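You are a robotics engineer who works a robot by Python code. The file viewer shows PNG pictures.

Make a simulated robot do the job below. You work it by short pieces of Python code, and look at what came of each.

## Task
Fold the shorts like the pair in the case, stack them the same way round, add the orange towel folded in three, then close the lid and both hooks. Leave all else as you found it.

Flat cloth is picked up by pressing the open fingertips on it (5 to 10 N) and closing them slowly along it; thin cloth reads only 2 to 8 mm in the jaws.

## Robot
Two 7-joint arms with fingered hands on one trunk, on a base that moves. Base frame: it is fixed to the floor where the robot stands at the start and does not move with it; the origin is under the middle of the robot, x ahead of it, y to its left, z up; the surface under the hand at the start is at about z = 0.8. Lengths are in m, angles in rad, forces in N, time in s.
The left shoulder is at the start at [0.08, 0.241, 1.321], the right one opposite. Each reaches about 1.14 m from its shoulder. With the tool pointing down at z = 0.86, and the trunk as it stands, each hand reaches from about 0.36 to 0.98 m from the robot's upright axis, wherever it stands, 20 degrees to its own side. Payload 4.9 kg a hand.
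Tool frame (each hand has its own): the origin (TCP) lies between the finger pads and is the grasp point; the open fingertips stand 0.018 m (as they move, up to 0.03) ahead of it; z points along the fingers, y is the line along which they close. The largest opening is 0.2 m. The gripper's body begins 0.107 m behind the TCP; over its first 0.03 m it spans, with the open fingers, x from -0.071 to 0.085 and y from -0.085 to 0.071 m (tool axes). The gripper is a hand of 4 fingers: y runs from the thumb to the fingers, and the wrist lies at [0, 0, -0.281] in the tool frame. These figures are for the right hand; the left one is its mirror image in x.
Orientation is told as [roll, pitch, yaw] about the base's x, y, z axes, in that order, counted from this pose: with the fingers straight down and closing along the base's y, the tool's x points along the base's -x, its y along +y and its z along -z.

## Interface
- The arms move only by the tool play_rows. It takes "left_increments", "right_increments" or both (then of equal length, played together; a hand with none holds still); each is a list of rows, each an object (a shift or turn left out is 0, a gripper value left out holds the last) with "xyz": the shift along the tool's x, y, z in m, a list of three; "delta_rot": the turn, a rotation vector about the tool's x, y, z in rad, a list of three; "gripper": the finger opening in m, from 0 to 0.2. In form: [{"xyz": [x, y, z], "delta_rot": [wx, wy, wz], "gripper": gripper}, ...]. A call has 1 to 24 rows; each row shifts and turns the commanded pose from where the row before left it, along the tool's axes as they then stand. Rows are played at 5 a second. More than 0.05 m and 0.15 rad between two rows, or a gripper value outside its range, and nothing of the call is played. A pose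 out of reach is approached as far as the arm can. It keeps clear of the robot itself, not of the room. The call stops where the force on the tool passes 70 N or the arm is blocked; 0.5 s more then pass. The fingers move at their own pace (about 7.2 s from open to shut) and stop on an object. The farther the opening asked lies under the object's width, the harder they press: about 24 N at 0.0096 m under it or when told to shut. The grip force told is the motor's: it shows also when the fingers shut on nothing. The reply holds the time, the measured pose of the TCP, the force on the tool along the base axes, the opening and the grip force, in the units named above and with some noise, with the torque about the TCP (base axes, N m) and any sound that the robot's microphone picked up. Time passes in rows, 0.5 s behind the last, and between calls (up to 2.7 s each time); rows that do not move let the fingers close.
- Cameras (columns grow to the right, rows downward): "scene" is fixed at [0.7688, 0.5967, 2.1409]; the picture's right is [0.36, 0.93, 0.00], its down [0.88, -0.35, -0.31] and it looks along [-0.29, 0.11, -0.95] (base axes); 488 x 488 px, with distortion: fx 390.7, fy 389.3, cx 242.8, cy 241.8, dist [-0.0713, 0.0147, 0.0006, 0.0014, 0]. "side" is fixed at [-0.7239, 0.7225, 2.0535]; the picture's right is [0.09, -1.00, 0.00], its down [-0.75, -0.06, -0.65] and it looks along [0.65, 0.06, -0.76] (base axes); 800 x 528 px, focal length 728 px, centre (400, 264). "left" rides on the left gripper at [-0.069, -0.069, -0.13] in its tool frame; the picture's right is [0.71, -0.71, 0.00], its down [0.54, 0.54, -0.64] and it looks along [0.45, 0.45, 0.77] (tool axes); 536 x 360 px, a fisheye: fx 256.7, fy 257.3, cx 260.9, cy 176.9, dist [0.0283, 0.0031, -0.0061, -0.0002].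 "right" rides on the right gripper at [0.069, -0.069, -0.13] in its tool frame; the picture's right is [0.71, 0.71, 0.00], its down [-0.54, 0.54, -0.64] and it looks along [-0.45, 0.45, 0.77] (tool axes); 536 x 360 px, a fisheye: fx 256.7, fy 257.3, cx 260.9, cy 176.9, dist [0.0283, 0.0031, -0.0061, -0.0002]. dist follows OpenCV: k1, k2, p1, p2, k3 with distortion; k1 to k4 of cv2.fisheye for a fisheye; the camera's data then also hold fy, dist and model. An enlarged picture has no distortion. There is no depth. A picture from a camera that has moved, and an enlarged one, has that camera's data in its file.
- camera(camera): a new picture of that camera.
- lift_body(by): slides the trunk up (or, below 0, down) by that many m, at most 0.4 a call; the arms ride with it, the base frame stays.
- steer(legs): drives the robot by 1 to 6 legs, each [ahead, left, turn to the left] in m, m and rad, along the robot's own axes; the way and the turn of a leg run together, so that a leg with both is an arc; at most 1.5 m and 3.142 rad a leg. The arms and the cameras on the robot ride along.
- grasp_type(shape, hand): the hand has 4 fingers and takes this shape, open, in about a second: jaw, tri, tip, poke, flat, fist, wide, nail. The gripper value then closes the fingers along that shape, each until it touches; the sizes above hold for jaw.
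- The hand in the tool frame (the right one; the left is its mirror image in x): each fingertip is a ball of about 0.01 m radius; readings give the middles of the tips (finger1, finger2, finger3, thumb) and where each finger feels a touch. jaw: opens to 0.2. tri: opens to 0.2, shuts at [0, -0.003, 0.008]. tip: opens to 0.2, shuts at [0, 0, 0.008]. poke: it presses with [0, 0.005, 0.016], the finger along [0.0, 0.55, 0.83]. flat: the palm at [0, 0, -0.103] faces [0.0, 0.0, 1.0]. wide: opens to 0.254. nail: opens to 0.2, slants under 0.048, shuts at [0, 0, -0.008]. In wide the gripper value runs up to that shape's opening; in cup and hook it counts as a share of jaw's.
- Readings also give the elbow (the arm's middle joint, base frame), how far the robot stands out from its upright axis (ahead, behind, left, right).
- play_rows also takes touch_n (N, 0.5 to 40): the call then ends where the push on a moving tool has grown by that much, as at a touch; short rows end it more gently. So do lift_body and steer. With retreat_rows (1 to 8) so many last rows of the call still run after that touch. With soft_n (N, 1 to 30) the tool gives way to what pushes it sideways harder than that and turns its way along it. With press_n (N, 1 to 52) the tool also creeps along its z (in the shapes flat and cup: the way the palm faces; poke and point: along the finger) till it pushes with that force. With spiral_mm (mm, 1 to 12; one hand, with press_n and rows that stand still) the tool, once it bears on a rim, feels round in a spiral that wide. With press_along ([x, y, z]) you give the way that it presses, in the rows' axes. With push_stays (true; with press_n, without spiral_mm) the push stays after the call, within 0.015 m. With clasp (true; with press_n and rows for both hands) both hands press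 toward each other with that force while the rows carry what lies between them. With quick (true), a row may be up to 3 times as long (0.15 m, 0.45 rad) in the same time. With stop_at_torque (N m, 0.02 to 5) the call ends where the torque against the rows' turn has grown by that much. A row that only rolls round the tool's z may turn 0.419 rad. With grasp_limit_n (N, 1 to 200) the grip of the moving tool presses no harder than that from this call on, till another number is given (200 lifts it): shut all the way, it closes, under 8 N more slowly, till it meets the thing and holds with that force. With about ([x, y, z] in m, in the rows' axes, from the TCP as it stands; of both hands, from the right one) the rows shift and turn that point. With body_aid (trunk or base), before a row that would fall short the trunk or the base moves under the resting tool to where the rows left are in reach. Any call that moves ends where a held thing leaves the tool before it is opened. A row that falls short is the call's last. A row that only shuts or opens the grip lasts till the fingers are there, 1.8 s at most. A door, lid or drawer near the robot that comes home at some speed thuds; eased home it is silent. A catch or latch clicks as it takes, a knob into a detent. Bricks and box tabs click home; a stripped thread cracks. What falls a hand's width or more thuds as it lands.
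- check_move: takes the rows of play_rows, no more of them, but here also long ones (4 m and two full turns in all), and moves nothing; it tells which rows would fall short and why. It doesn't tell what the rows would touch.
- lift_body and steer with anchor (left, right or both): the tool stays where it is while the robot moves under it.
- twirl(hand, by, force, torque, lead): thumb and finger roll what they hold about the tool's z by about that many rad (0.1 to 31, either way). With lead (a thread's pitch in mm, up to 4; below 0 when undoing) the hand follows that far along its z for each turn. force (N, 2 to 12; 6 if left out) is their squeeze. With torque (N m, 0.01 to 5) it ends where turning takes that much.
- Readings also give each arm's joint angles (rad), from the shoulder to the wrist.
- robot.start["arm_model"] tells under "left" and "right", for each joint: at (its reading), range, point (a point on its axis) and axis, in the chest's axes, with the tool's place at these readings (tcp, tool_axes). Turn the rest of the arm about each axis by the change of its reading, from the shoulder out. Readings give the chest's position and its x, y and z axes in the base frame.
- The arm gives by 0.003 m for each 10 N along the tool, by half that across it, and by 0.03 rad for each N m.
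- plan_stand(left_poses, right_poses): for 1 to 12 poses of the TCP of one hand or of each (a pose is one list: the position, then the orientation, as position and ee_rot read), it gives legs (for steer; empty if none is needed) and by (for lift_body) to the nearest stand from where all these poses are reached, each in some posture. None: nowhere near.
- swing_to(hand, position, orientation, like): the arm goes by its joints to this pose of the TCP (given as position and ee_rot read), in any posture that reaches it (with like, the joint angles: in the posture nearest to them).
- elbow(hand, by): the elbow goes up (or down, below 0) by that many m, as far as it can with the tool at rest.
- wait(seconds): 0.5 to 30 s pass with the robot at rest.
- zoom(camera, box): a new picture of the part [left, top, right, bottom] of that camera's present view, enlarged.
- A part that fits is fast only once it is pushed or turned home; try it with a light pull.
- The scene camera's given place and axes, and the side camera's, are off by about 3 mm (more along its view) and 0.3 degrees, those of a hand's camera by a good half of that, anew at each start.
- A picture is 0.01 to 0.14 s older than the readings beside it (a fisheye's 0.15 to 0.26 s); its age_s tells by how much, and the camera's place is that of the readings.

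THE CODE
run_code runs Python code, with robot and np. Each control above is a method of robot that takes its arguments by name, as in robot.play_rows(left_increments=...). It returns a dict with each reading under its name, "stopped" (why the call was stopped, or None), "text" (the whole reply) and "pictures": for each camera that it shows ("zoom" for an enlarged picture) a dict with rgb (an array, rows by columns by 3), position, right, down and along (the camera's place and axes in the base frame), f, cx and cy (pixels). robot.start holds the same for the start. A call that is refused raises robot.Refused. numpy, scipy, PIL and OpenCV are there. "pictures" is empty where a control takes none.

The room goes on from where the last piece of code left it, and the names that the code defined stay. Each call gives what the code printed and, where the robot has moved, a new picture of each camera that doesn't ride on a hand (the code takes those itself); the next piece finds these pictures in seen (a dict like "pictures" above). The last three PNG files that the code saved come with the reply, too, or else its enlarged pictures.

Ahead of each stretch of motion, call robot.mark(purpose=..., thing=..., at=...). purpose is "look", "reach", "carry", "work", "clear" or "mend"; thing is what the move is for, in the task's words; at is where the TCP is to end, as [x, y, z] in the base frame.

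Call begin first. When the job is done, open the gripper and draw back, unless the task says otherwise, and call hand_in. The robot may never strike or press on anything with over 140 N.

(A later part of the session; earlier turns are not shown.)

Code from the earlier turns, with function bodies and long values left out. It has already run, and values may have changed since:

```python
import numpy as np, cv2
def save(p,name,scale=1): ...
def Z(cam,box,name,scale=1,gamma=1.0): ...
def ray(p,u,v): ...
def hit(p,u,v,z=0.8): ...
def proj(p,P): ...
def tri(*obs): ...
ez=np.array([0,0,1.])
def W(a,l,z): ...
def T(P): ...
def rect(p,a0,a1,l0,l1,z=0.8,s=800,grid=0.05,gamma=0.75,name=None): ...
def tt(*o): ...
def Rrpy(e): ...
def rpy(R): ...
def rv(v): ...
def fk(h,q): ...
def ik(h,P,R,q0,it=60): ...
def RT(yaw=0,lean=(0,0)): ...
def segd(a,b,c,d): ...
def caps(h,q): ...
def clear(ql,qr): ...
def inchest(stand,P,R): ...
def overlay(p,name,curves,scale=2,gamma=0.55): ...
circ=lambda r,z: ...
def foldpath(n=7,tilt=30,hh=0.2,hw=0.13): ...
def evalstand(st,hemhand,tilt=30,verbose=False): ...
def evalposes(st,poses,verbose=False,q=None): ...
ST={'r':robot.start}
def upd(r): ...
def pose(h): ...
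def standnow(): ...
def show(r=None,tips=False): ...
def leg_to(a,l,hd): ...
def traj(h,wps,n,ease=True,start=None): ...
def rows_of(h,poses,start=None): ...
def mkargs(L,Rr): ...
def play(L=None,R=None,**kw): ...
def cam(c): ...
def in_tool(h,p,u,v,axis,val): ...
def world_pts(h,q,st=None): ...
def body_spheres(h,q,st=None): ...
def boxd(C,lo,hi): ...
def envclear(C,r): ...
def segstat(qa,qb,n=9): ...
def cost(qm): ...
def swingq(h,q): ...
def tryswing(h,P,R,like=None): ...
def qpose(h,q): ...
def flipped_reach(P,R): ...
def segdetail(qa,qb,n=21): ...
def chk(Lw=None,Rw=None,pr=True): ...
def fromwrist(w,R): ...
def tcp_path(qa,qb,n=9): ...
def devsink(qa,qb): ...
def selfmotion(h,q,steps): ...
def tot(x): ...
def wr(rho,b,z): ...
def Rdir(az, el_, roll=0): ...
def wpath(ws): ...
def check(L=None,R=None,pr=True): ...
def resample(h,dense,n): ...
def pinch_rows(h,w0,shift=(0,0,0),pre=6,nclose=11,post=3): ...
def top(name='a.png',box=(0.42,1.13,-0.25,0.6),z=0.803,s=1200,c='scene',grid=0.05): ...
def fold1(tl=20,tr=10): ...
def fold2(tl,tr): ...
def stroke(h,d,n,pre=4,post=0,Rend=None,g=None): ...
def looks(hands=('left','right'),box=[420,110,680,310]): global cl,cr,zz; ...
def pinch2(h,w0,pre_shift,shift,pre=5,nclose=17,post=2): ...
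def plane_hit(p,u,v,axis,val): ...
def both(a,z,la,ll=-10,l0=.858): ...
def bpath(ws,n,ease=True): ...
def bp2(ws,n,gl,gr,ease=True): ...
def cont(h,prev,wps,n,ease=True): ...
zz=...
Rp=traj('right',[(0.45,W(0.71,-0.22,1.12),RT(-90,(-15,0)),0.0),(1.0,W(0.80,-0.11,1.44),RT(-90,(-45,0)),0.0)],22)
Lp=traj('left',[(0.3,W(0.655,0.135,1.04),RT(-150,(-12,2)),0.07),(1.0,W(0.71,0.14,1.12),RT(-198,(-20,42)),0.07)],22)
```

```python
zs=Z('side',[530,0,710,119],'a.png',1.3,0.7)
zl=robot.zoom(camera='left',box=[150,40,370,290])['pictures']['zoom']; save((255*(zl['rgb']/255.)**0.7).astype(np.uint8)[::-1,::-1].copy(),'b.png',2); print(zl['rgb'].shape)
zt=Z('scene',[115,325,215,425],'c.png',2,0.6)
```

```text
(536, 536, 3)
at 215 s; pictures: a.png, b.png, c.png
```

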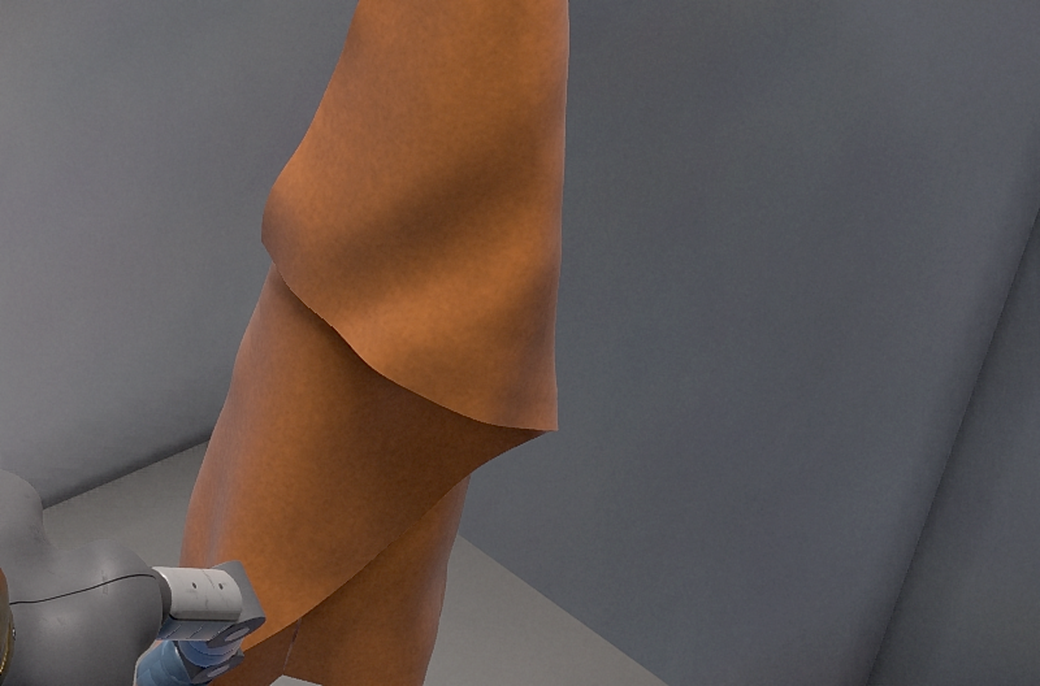

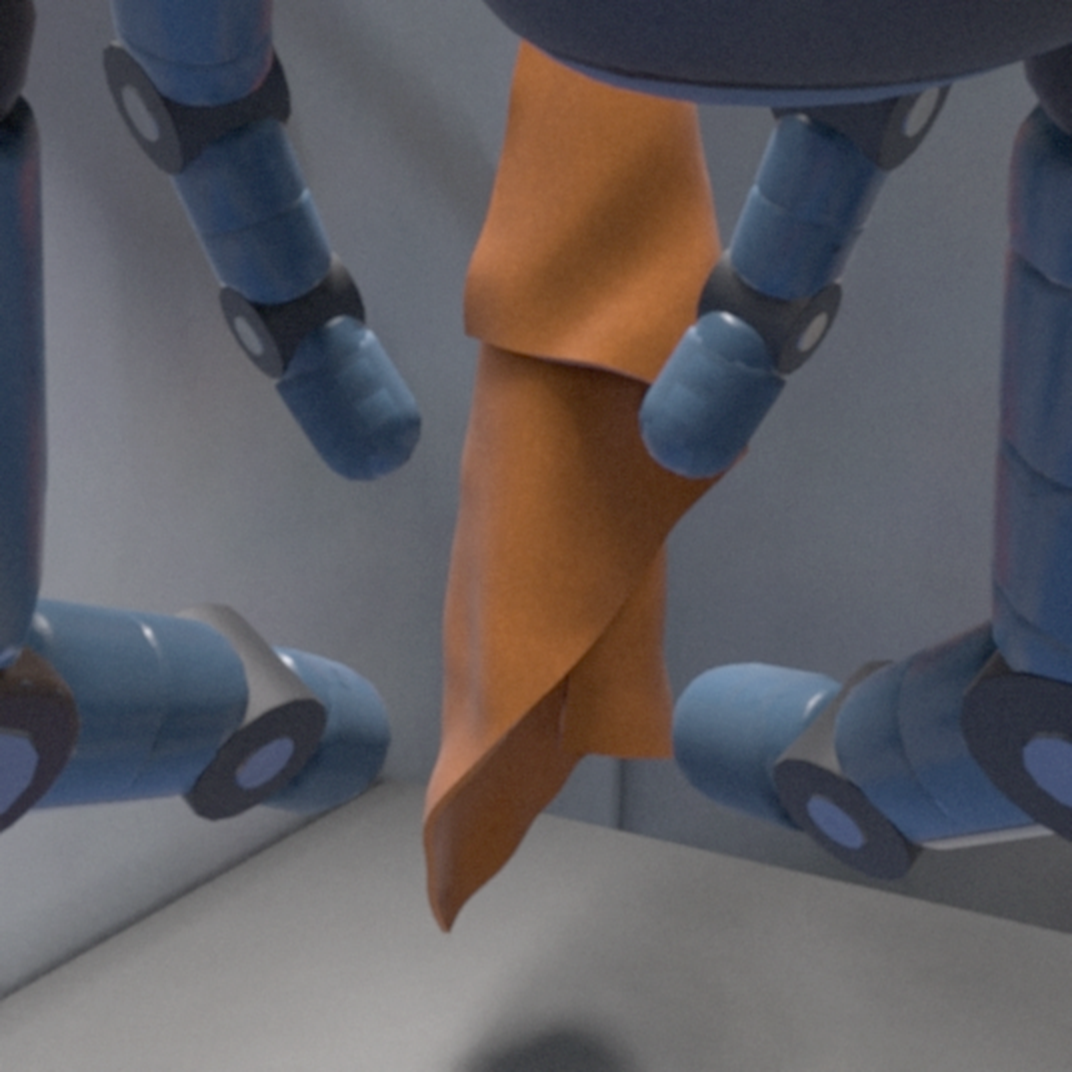

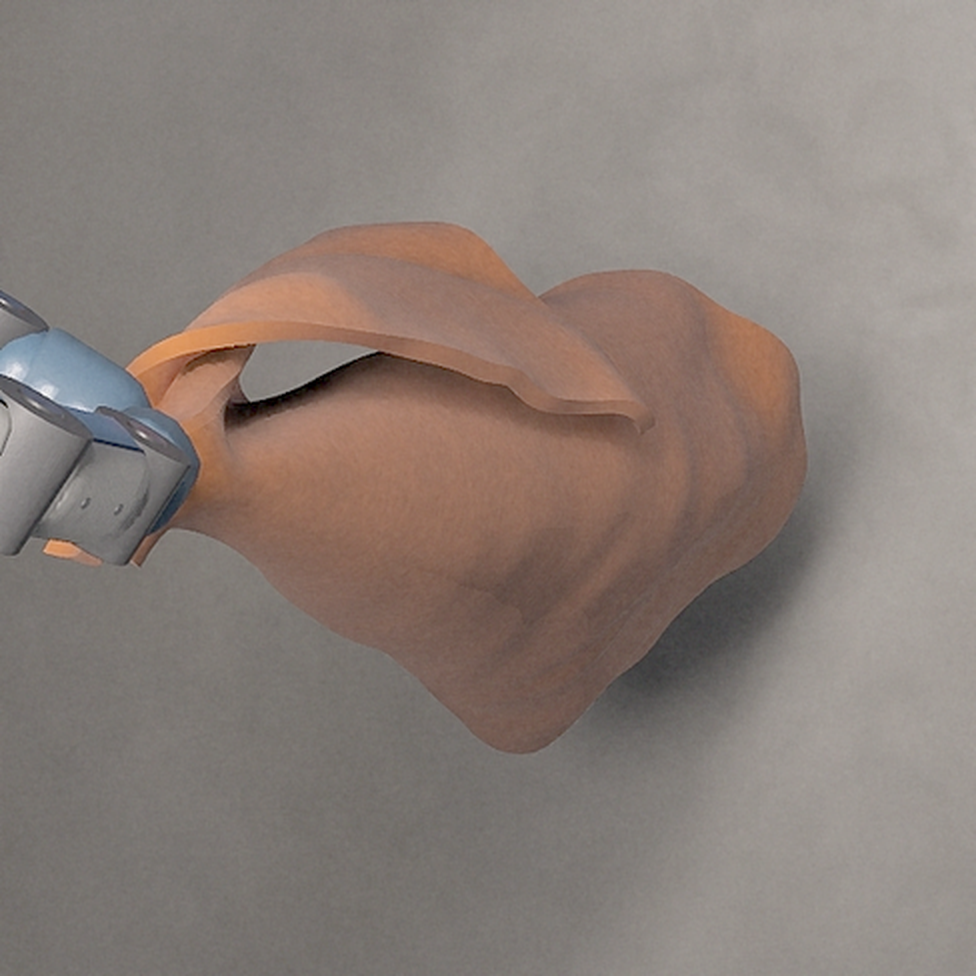

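```python
fl=lambda x,y:((1071-x)/2,(1071-y)/2)
print('corner',tt((zl,*fl(467,335)),(zt,650/2,428/2),(zs,262/1.3,240/1.3)))
print('corner l+sc',tt((zl,*fl(467,335)),(zt,650/2,428/2)))
print('near fold',tt((zl,*fl(746,450)),(zs,557/1.3,430/1.3)))
print('bottom',tt((zl,*fl(447,932)),(zz,303/1.5,535/1.5)))
# lower edge of the flap: match epipolar
le_l=np.array([(467,335),(490,346),(530,356),(570,363),(610,371),(648,383)],float)
le_s=np.array([(262,240),(273,265),(290,290),(310,310),(335,331),(355,352),(372,369),(410,390),(450,410),(490,423),(530,429),(557,430)],float)
from scipy.interpolate import interp1d
def dens(a,n=200):
    s=np.r_[0,np.cumsum(np.linalg.norm(np.diff(a,axis=0),axis=1))]; return interp1d(s,a,axis=0)(np.linspace(0,s[-1],n))
ds=dens(le_s)
for p in le_l:
    c=[tt((zl,*fl(*p)),(zs,q[0]/1.3,q[1]/1.3)) for q in ds]; k=int(np.argmin([np.sum(x[1]) for x in c])); print(p,ds[k].round(),c[k])
# free edge from scene + left
fe_l=dens(np.array([(467,335),(465,290),(472,255),(488,215),(500,170),(510,110),(520,45)],float))
for p in [(630,408),(560,405),(510,378),(450,358),(380,340),(300,330)]:
    c=[tt((zl,*fl(*q)),(zt,p[0]/2,p[1]/2)) for q in fe_l]; k=int(np.argmin([np.sum(x[1]) for x in c])); print('free',p,fe_l[k].round(),c[k])
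```

```text
corner (array([ 0.8486, -0.0752,  1.1699]), array([0.0021, 0.0016, 0.0026]))
corner l+sc (array([ 0.8495, -0.0765,  1.1722]), array([0.0002, 0.0002]))
near fold (array([ 0.7395, -0.1344,  1.1242]), array([0.001, 0.001]))
bottom (array([ 0.8556, -0.0782,  0.9015]), array([0.0002, 0.0002]))
[467. 335.] [262. 240.] (array([ 0.845 , -0.0695,  1.1713]), array([0.0006, 0.0006]))
[490. 346.] [274. 267.] (array([ 0.8331, -0.067 ,  1.1665]), array([0.0001, 0.0001]))
[530. 356.] [304. 304.] (array([ 0.8131, -0.065 ,  1.162 ]), array([0., 0.]))
[570. 363.] [336. 333.] (array([ 0.7956, -0.0659,  1.1591]), array([0., 0.]))
[610. 371.] [366. 363.] (array([ 0.778 , -0.0654,  1.1559]), array([0., 0.]))
[648. 383.] [402. 386.] (array([ 0.7645, -0.0719,  1.1515]), array([0., 0.]))
free (630, 408) [471. 262.] (array([ 0.8464, -0.0728,  1.2026]), array([0., 0.]))
free (560, 405) [498. 179.] (array([ 0.8368, -0.0779,  1.2381]), array([0.0001, 0.0001]))
free (510, 378) [513.  89.] (array([ 0.8291, -0.0758,  1.2737]), array([0., 0.]))
free (450, 358) [520.  45.] (array([ 0.822 , -0.0759,  1.2916]), array([0.004, 0.004]))
free (380, 340) [520.  45.] (array([ 0.8142, -0.0775,  1.2928]), array([0.0119, 0.0119]))
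free (300, 330) [520.  45.] (array([ 0.8066, -0.0812,  1.2953]), array([0.0206, 0.0206]))
at 215 s; pictures: none, as the robot has not moved
```

```python
P0,R0r=pose('right')
Rp=traj('right',[(0.5,W(0.80,-0.115,1.44),rv(ez*np.radians(50))@R0r,0.0),(1.0,W(0.80,-0.12,1.44),rv(ez*np.radians(100))@R0r,0.0)],18)
Lp=traj('left',[(1.0,W(0.752,0.06,1.205),RT(-225,(0,72)),0.05)],18)
if check(Lp,Rp):
    robot.mark(purpose='reach',thing='orange towel',at=list(map(float,W(0.755,-0.10,1.195))))
    play(Lp,Rp); show()
    cl=cam('left'); save((255*(cl['rgb']/255.)**0.7).astype(np.uint8)[::-1,::-1].copy(),'l.png',2)
    zs=Z('side',[530,0,710,119],'a.png',1.3,0.7)
    zt=Z('scene',[100,315,215,430],'c.png',2,0.6)
```

```text
check: every row is in reach
t 219.7 stopped None stand [ 0.128 -0.041 -0.973  1.322]
  left T [0.7523 0.0597 1.2052] zT [ 0.   -0.95 -0.31] yT [-0.71 -0.22  0.67] F [-2.6 -0.6 -3.4] w 0.0486 gf 0.1 q [ 1.13  1.1  -1.26  1.97  2.14 -1.13 -1.65] elb [0.43 0.54 1.13]
  right T [ 0.8003 -0.1207  1.4395] zT [-0.13  0.7  -0.7 ] yT [-0.12  0.69  0.71] F [-2.4  0.2 -1.3] w 0.0191 gf 23.8 q [ 0.54  1.55 -0.74  1.45  2.04 -1.8  -0.6 ] elb [ 0.6  -0.5   1.34]
  | left joints allow a turn about the tool's z of: [1.396, -5.236]
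  | right joints allow a turn about the tool's z of: [4.014, -2.443]
at 220 s; pictures: scene, side, l.png, a.png, c.png
```

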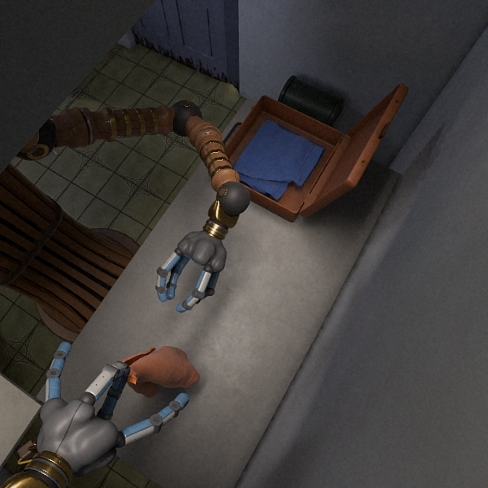

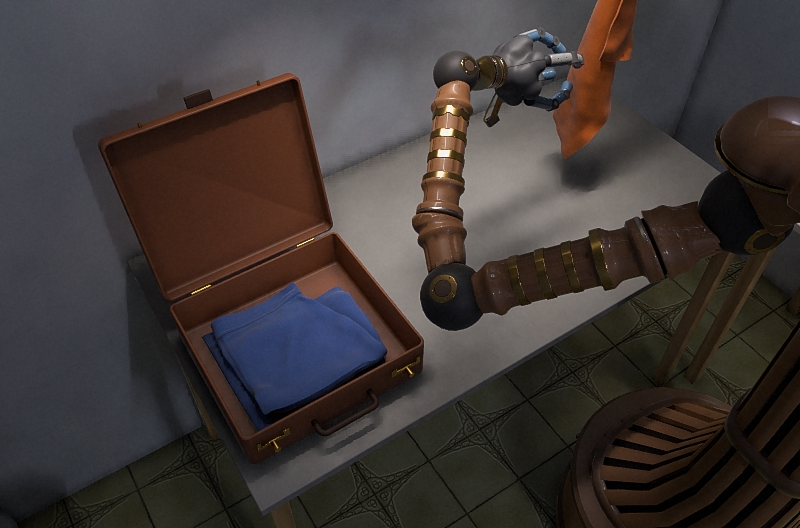

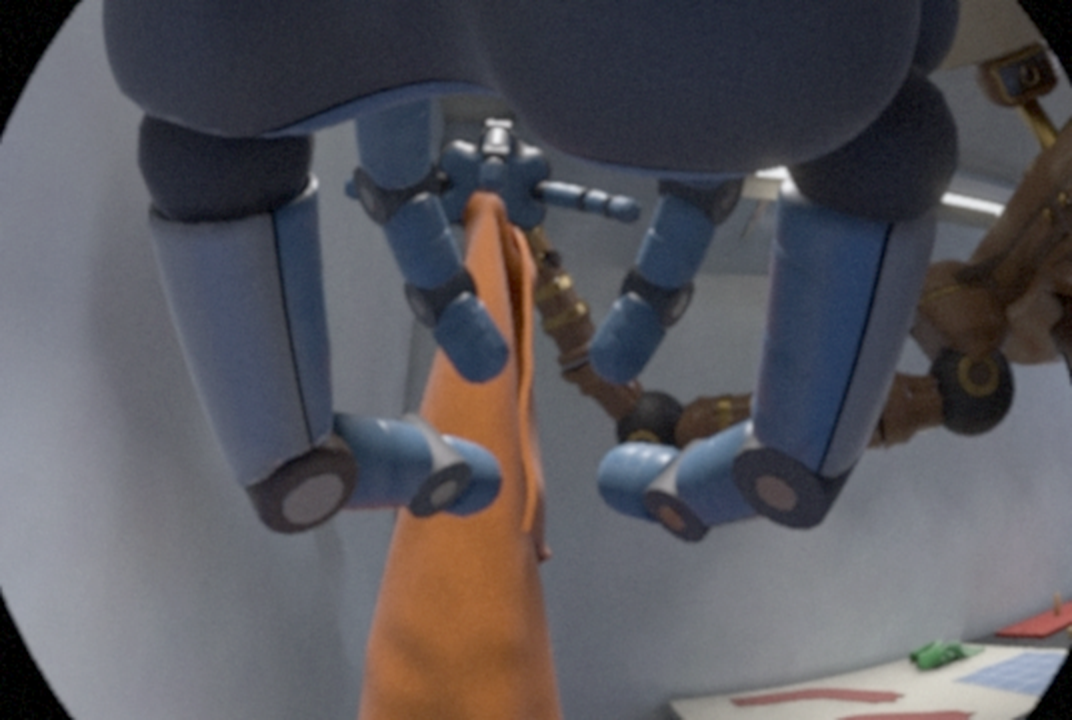

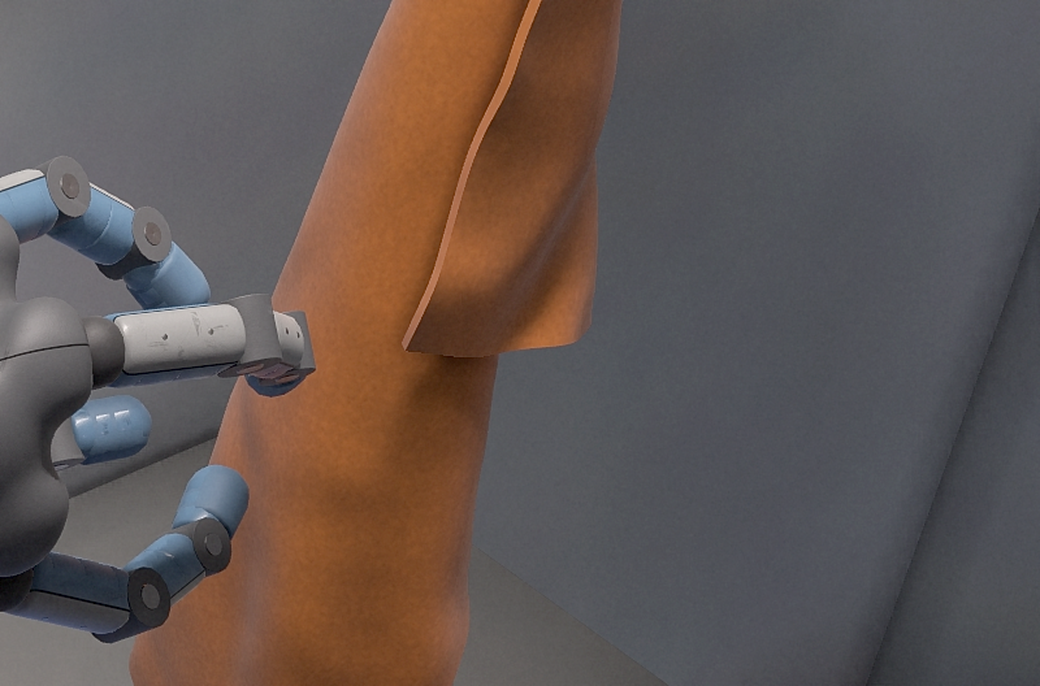

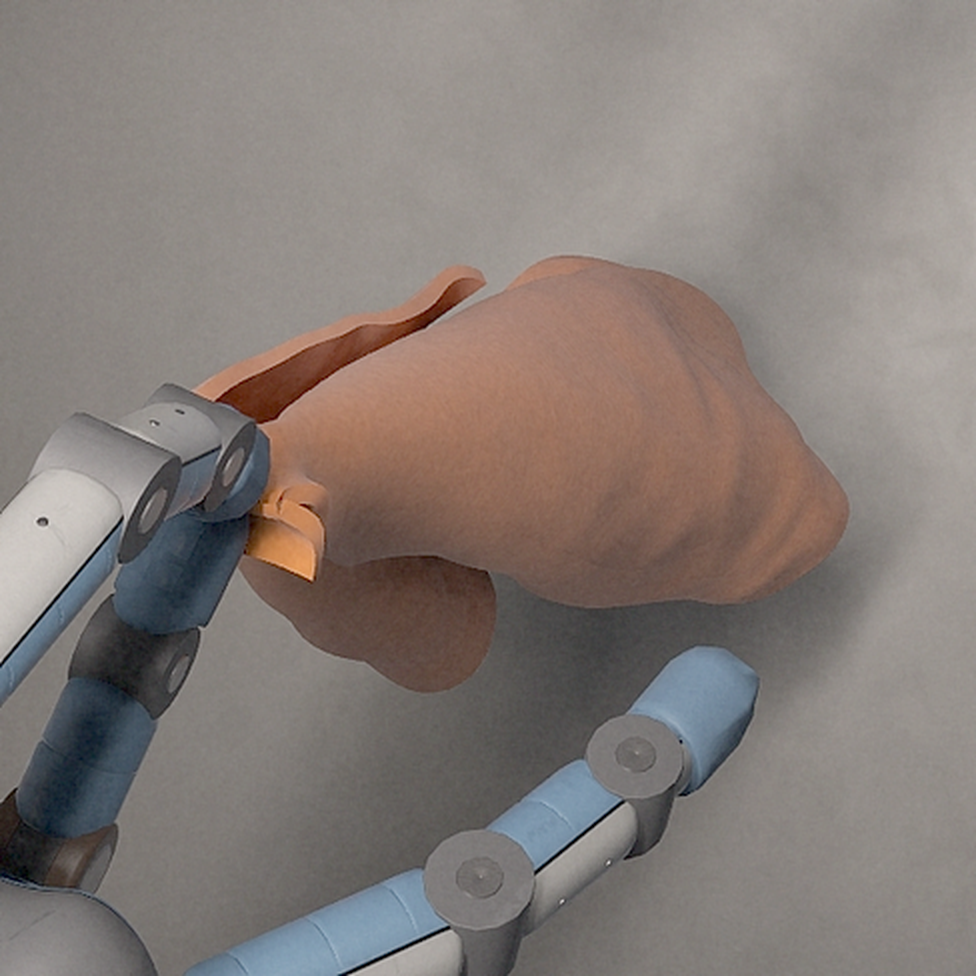

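```python
zl=robot.zoom(camera='left',box=[205,40,345,250])['pictures']['zoom']; save((255*(zl['rgb']/255.)**0.7).astype(np.uint8)[::-1,::-1].copy(),'b.png',2); print(zl['rgb'].shape)
zs=Z('side',[560,0,680,80],'a.png',1.3,0.7)
zt=Z('scene',[115,330,205,420],'c.png',2,0.6)
```

```text
(536, 536, 3)
at 220 s; pictures: b.png, a.png, c.png
```

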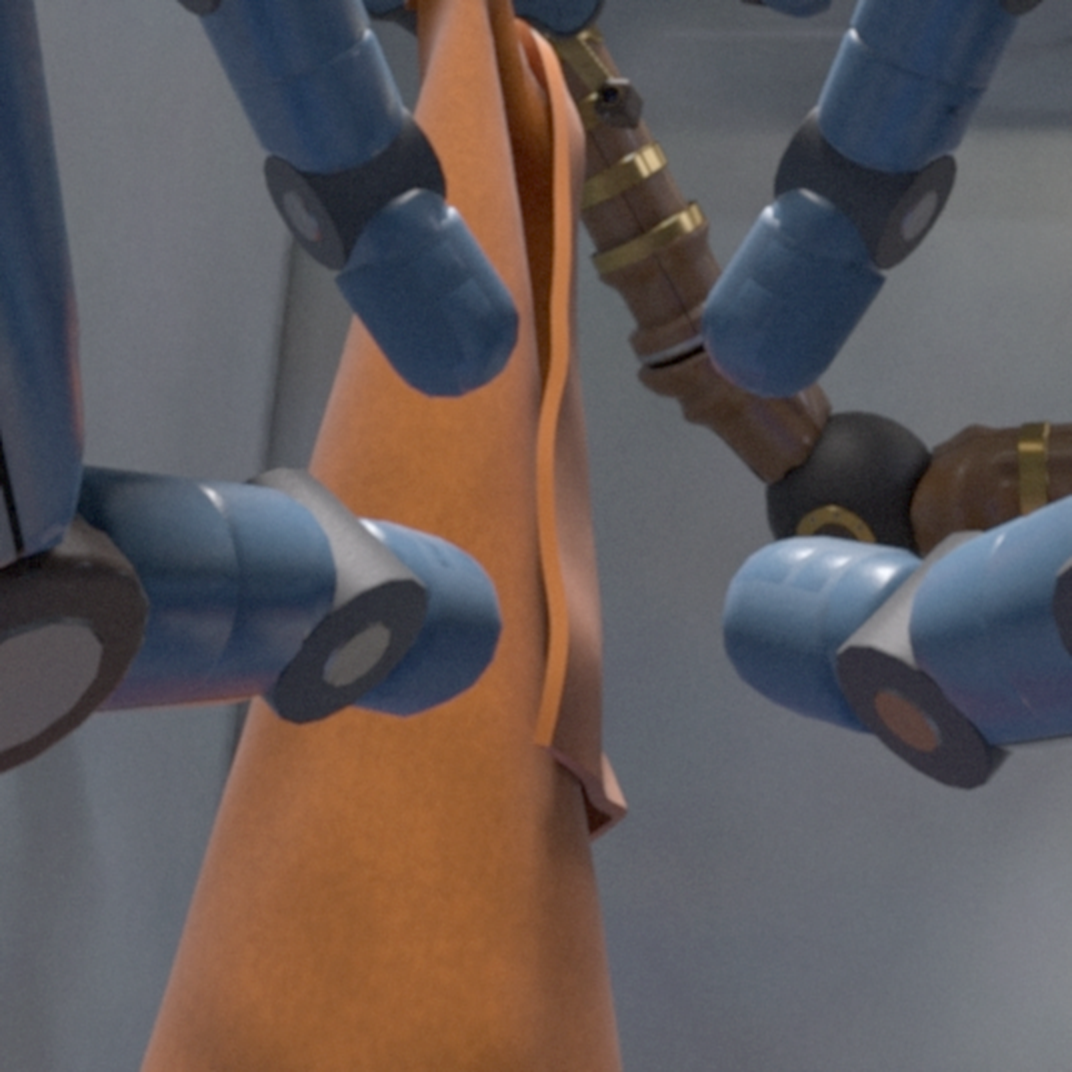

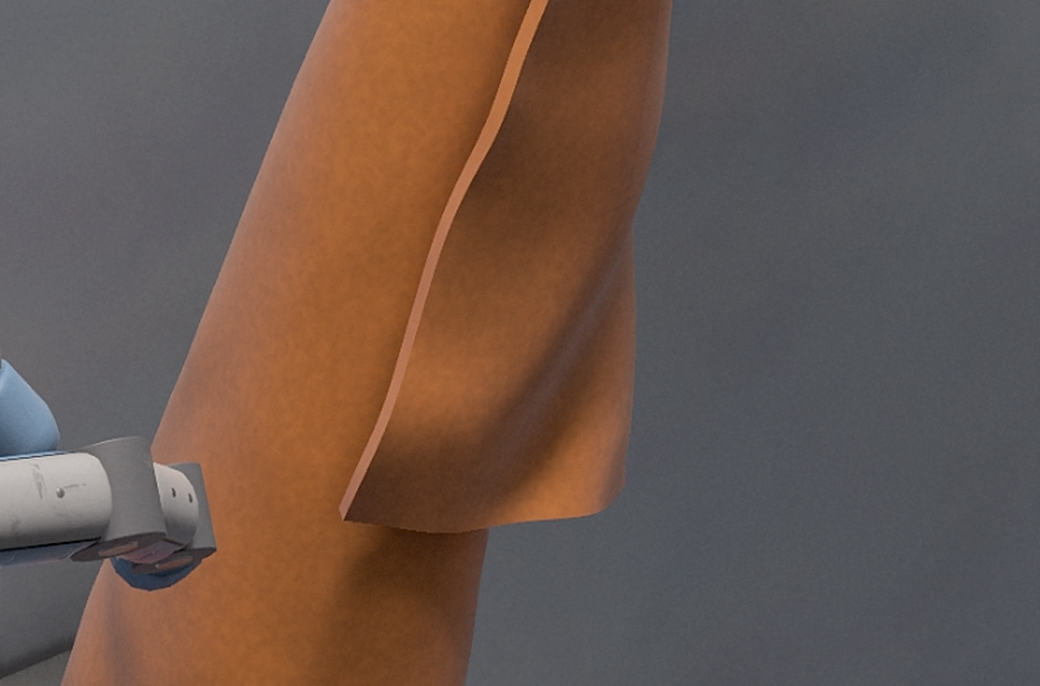

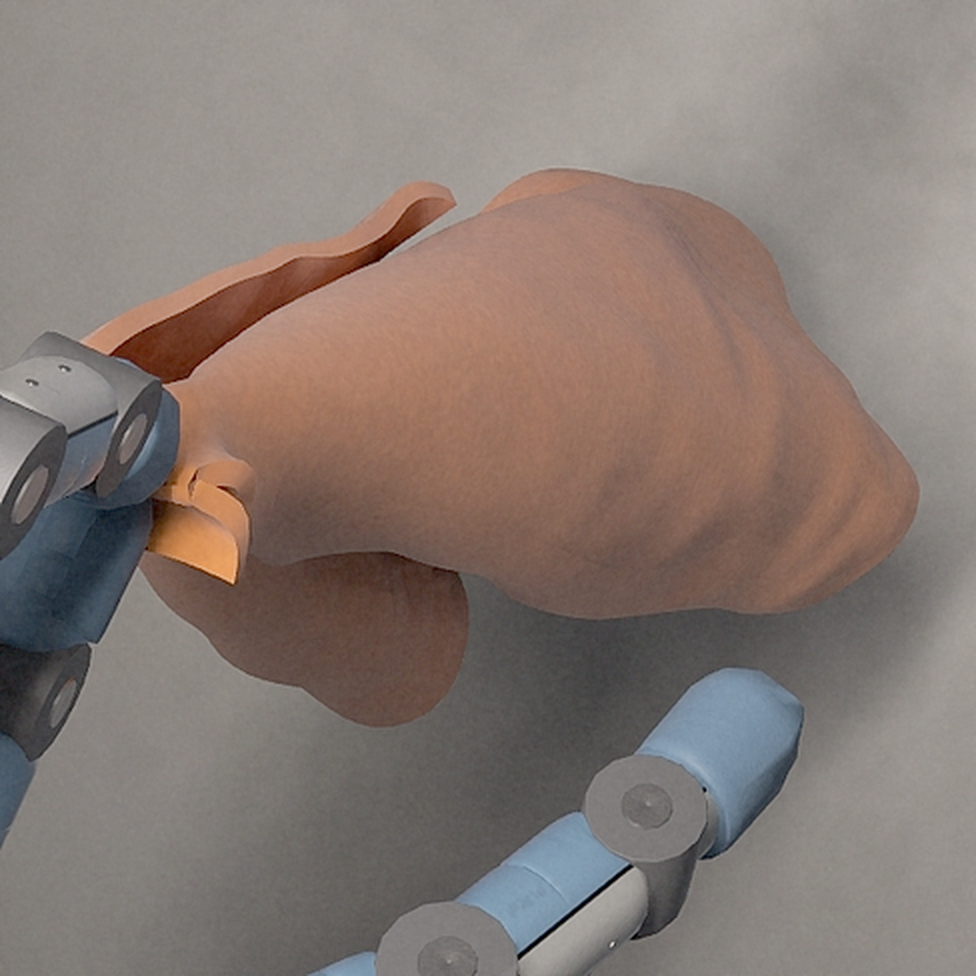

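```python
C,e=tt((zl,*fl(543,743)),(zt,453/2,203/2),(zs,345/1.3,517/1.3)); print(C,e)
print(tt((zl,*fl(543,743)),(zt,453/2,203/2)), tt((zl,*fl(543,743)),(zs,345/1.3,517/1.3)))
fe_s=dens(np.array([(345,517),(370,455),(393,390),(415,310),(440,235),(465,185),(493,125),(515,60),(540,0)],float))
for p in [(553,690),(558,630),(548,530),(546,450),(557,360)]:
    c=[tt((zl,*fl(*p)),(zs,q[0]/1.3,q[1]/1.3)) for q in fe_s]; k=int(np.argmin([np.sum(x[1]) for x in c])); print('free',p,fe_s[k].round(),c[k])
le_s=dens(np.array([(345,519),(390,526),(440,533),(490,528),(540,520),(600,513),(622,487)],float))
for p in [(560,756),(578,775),(595,798)]:
    c=[tt((zl,*fl(*p)),(zs,q[0]/1.3,q[1]/1.3)) for q in le_s]; k=int(np.argmin([np.sum(x[1]) for x in c])); print('low',p,le_s[k].round(),c[k])
P,R_=pose('left')
for t in ST['r']['left_fingertips']: print(T(P+R_@np.array(t)).round(4))
```

```text
[ 0.7674 -0.0686  1.1692] [0.0016 0.0018 0.0019]
(array([ 0.7683, -0.0684,  1.1705]), array([0.0012, 0.0012])) (array([ 0.766 , -0.0677,  1.1698]), array([0.0013, 0.0013]))
free (553, 690) [366. 465.] (array([ 0.7651, -0.0709,  1.1825]), array([0.0001, 0.0001]))
free (558, 630) [384. 416.] (array([ 0.7642, -0.0721,  1.1965]), array([0.0001, 0.0001]))
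free (548, 530) [415. 309.] (array([ 0.7674, -0.078 ,  1.2221]), array([0.0001, 0.0001]))
free (546, 450) [451. 213.] (array([ 0.7688, -0.0843,  1.245 ]), array([0., 0.]))
free (557, 360) [499. 106.] (array([ 0.7666, -0.0894,  1.2724]), array([0.0001, 0.0001]))
low (560, 756) [357. 521.] (array([ 0.7632, -0.0702,  1.168 ]), array([0., 0.]))
low (578, 775) [397. 527.] (array([ 0.7594, -0.0812,  1.1644]), array([0., 0.]))
low (595, 798) [446. 532.] (array([ 0.7557, -0.0957,  1.1597]), array([0., 0.]))
[0.7282 0.0598 1.1799]
[0.7279 0.0448 1.2254]
[0.7762 0.0449 1.226 ]
[0.7767 0.0593 1.1795]
at 220 s; pictures: none, as the robot has not moved
```

```python
Rq=RT(-225,(0,72))
Lp=traj('left',[(0.55,W(0.758,-0.04,1.199),Rq,None),(1.0,W(0.756,-0.092,1.195),Rq,None)],11)
if check(Lp,None):
    play(Lp,None); show()
    zl=robot.zoom(camera='left',box=[195,40,355,250])['pictures']['zoom']; save((255*(zl['rgb']/255.)**0.7).astype(np.uint8)[::-1,::-1].copy(),'b.png',2)
    zs=Z('side',[560,0,680,80],'a.png',1.3,0.7)
    zt=Z('scene',[115,320,215,420],'c.png',2,0.6)
```

```text
check: every row is in reach
t 222.9 stopped None stand [ 0.128 -0.041 -0.973  1.322]
  left T [ 0.7555 -0.0923  1.1953] zT [-0.   -0.95 -0.3 ] yT [-0.71 -0.21  0.67] F [-3.4 -0.3 -1. ] w 0.0486 gf 0.1 q [ 0.89  1.14 -1.34  2.    1.96 -0.87 -1.48] elb [0.51 0.49 1.15]
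  right T [ 0.8002 -0.1214  1.4394] zT [-0.13  0.7  -0.7 ] yT [-0.12  0.69  0.71] F [-2.   0.3 -1.2] w 0.0191 gf 24.2 q [ 0.54  1.55 -0.74  1.45  2.04 -1.8  -0.6 ] elb [ 0.6  -0.5   1.34]
  | left joints allow a turn about the tool's z of: [1.571, -5.061]
at 224 s; pictures: scene, side, b.png, a.png, c.png
```

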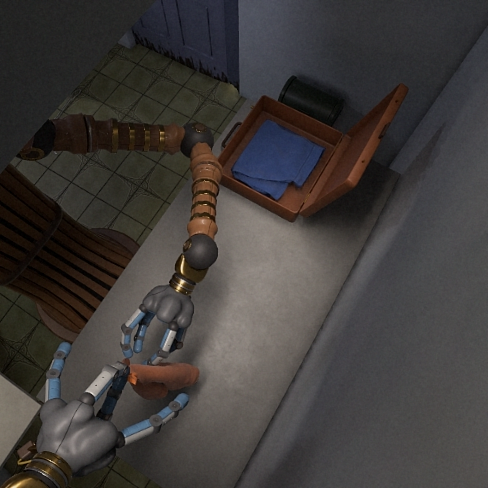

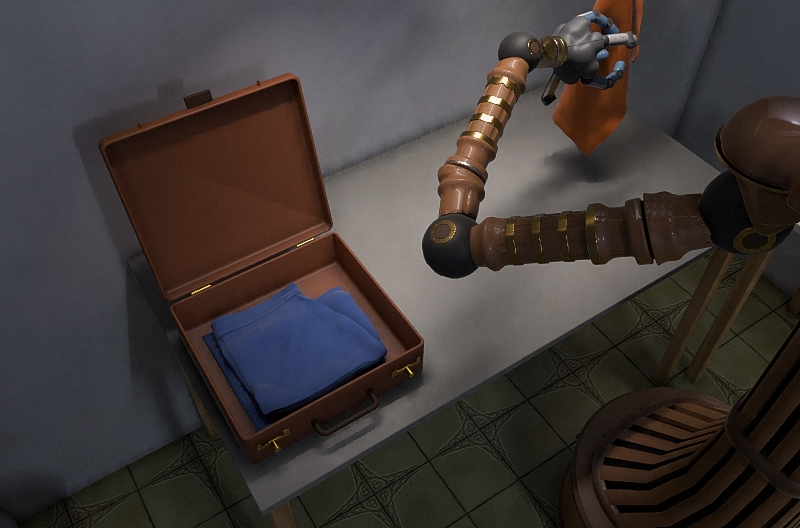

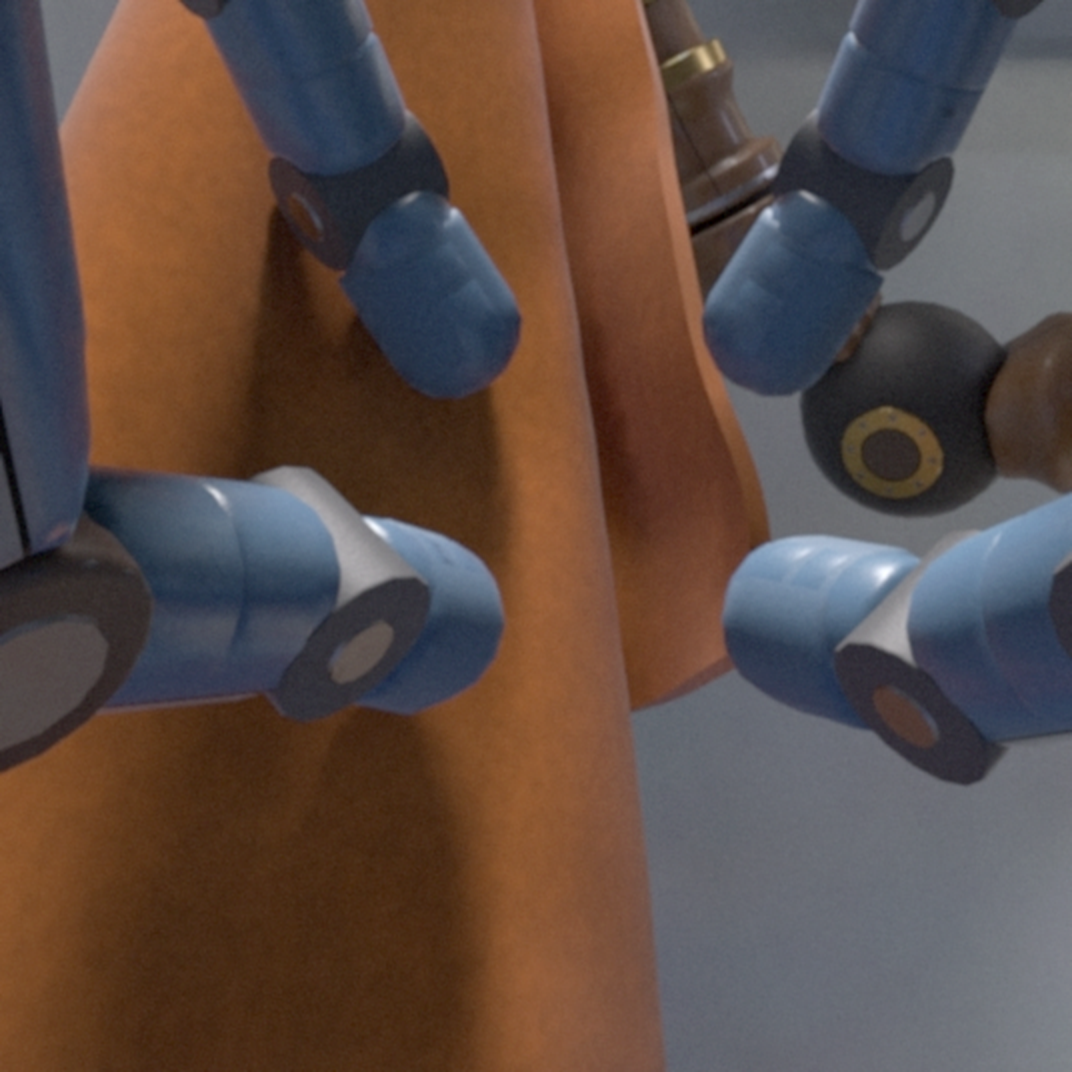

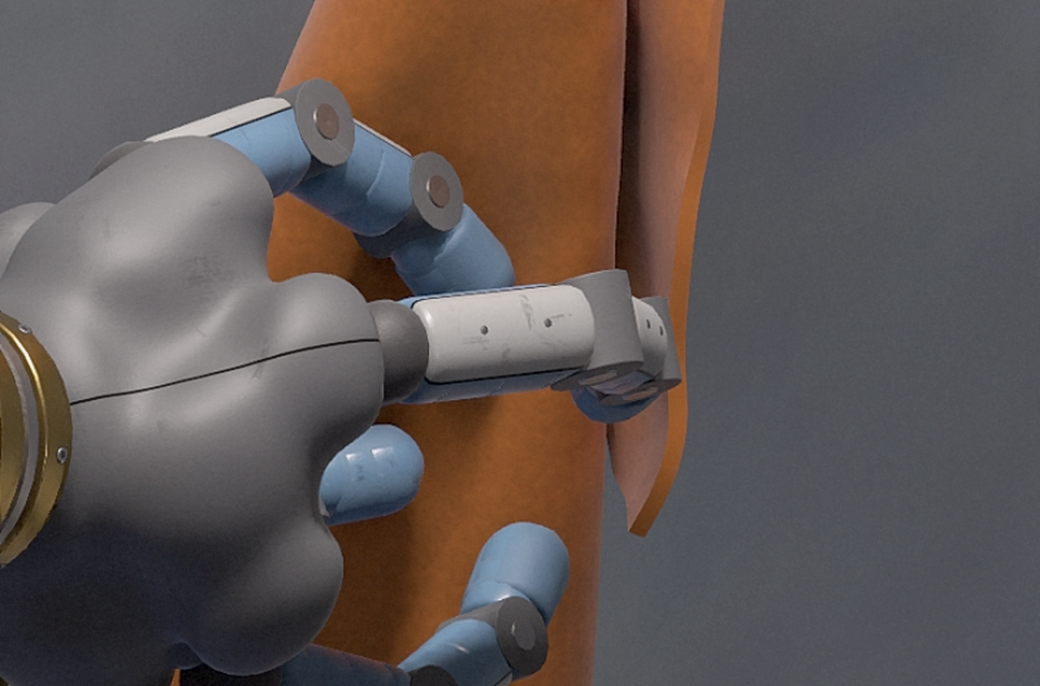

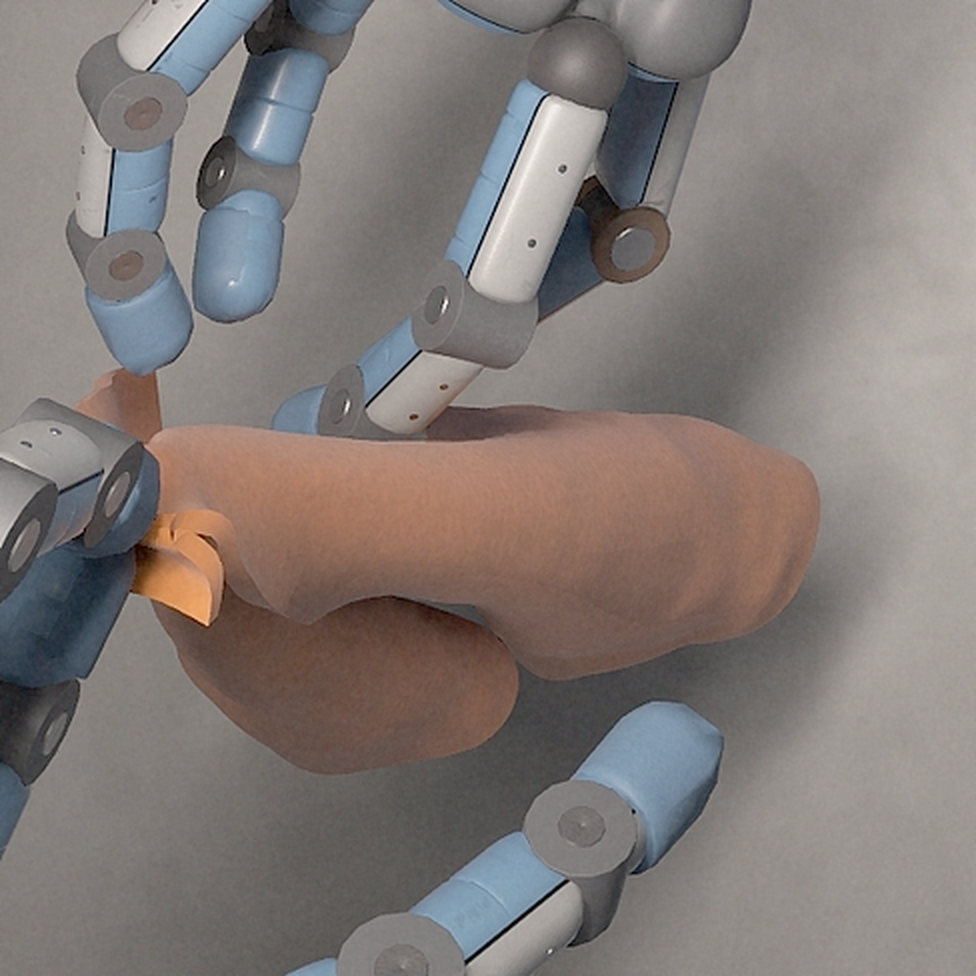

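```python
P0,R0r=pose('right')
Rp=traj('right',[(0.35,W(0.83,-0.125,1.335),R0r,0.0),(0.65,W(0.76,-0.125,1.215),R0r,0.0),(1.0,W(0.64,-0.125,1.14),R0r,0.0)],18)
Lp=traj('left',[(0.3,W(0.735,0.02,1.16),RT(-225,(0,68)),None),(1.0,W(0.615,0.05,0.915),RT(-225,(0,55)),None)],18)
if check(Lp,Rp):
    robot.mark(purpose='mend',thing='orange towel',at=list(map(float,W(0.64,-0.125,1.14))))
    play(Lp,Rp); show()
    cl=cam('left'); save((255*(cl['rgb']/255.)**0.7).astype(np.uint8)[::-1,::-1].copy(),'l.png',2)
    zs=Z('side',[540,50,750,190],'a.png',1.3,0.7)
    zt=Z('scene',[70,290,210,430],'c.png',2,0.6)
```

```text
check: every row is in reach
t 229.9 stopped None stand [ 0.128 -0.041 -0.973  1.322]
  left T [0.6161 0.0511 0.9154] zT [ 0.01 -0.82 -0.57] yT [-0.71 -0.41  0.58] F [-2.9 -0.9 -0.8] w 0.0486 gf 0.0 q [ 1.46  0.98 -1.9   2.18  1.64 -1.01 -1.74] elb [0.3  0.56 1.06]
  right T [ 0.641  -0.1255  1.1404] zT [-0.13  0.7  -0.7 ] yT [-0.12  0.69  0.71] F [-0.7  0.1  1.1] w 0.0191 gf 24.3 q [ 0.9   0.93 -1.04  2.19  1.76 -1.68 -0.56] elb [ 0.46 -0.56  1.07]
  | left joints allow a turn about the tool's z of: [1.222, -5.585]
  | right joints allow a turn about the tool's z of: [3.665, -2.443]
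at 231 s; pictures: scene, side, l.png, a.png, c.png
```

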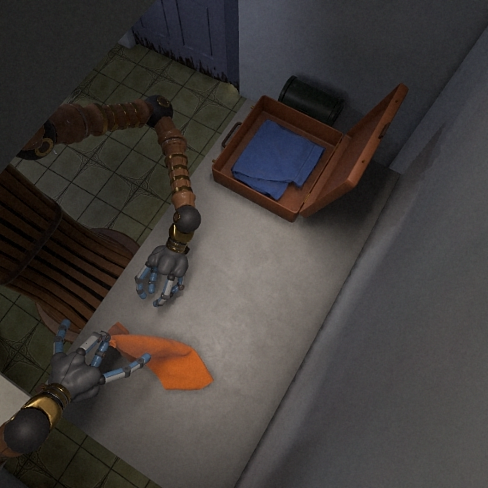

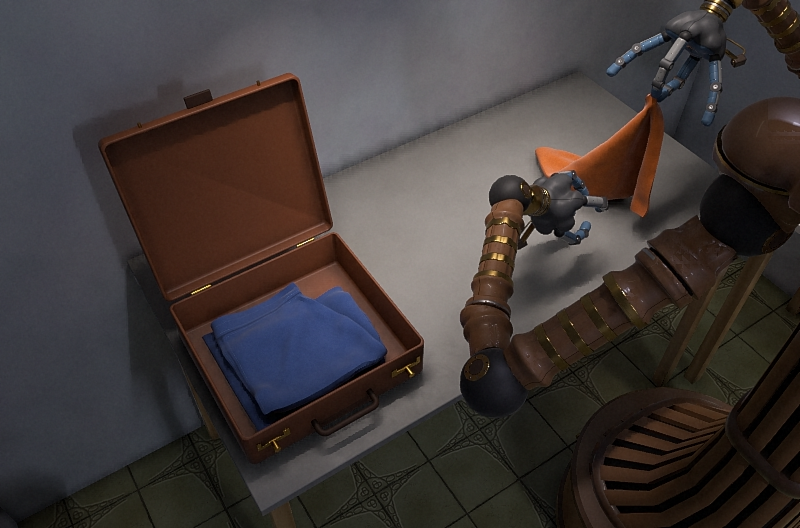

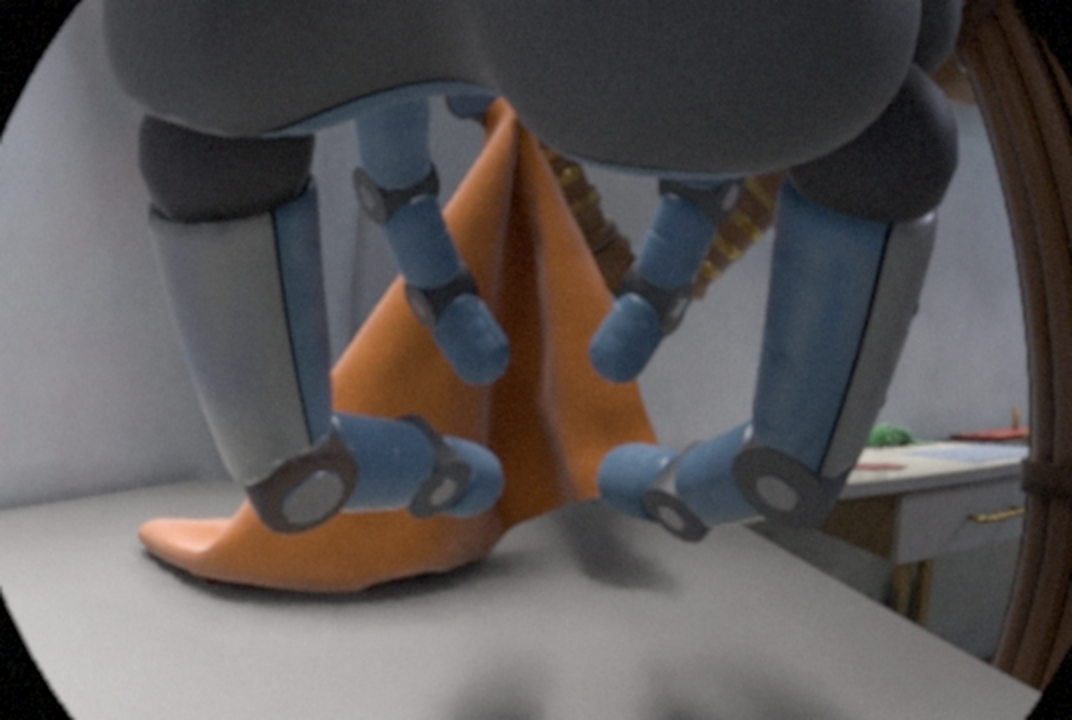

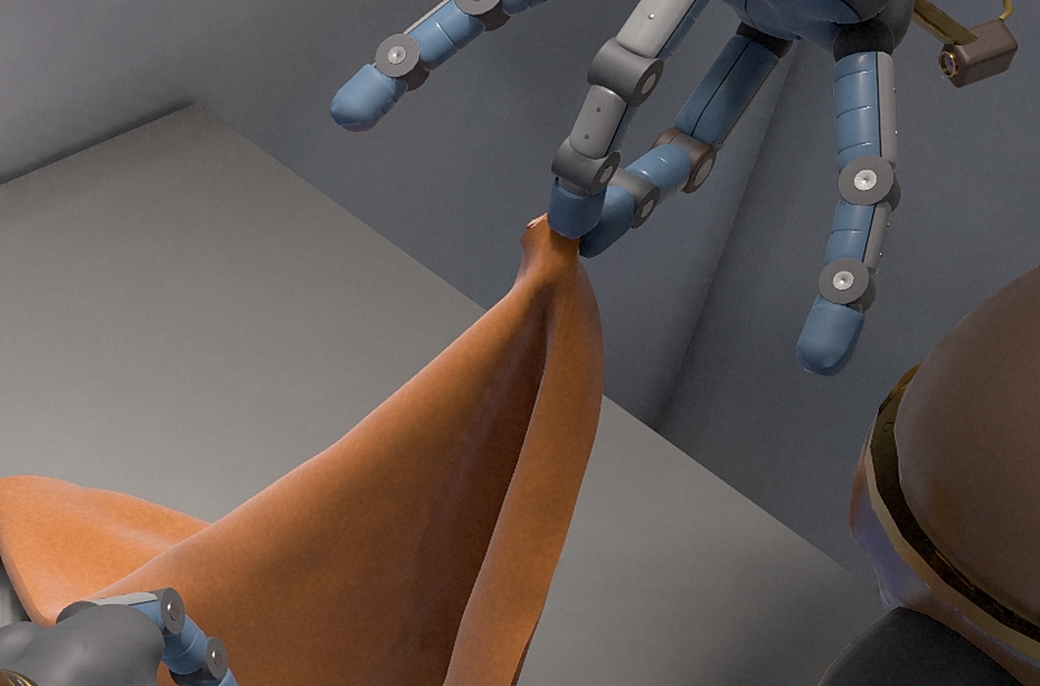

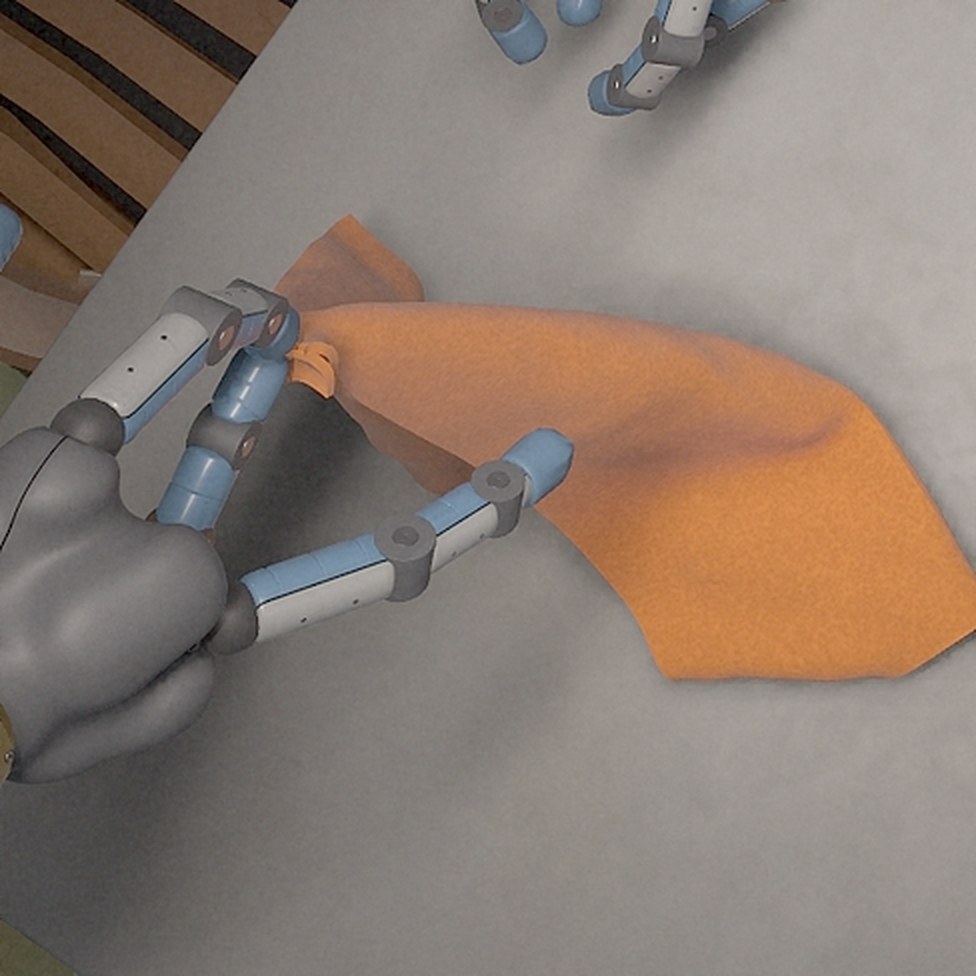

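```python
zs=Z('side',[570,120,720,230],'a.png',1.3,0.7)
zt=Z('scene',[85,300,165,380],'c.png',2,0.6)
zl=robot.zoom(camera='left',box=[150,70,310,230])['pictures']['zoom']; save((255*(zl['rgb']/255.)**0.7).astype(np.uint8)[::-1,::-1].copy(),'b.png',2)
```

```text
at 233 s; pictures: a.png, c.png, b.png
```

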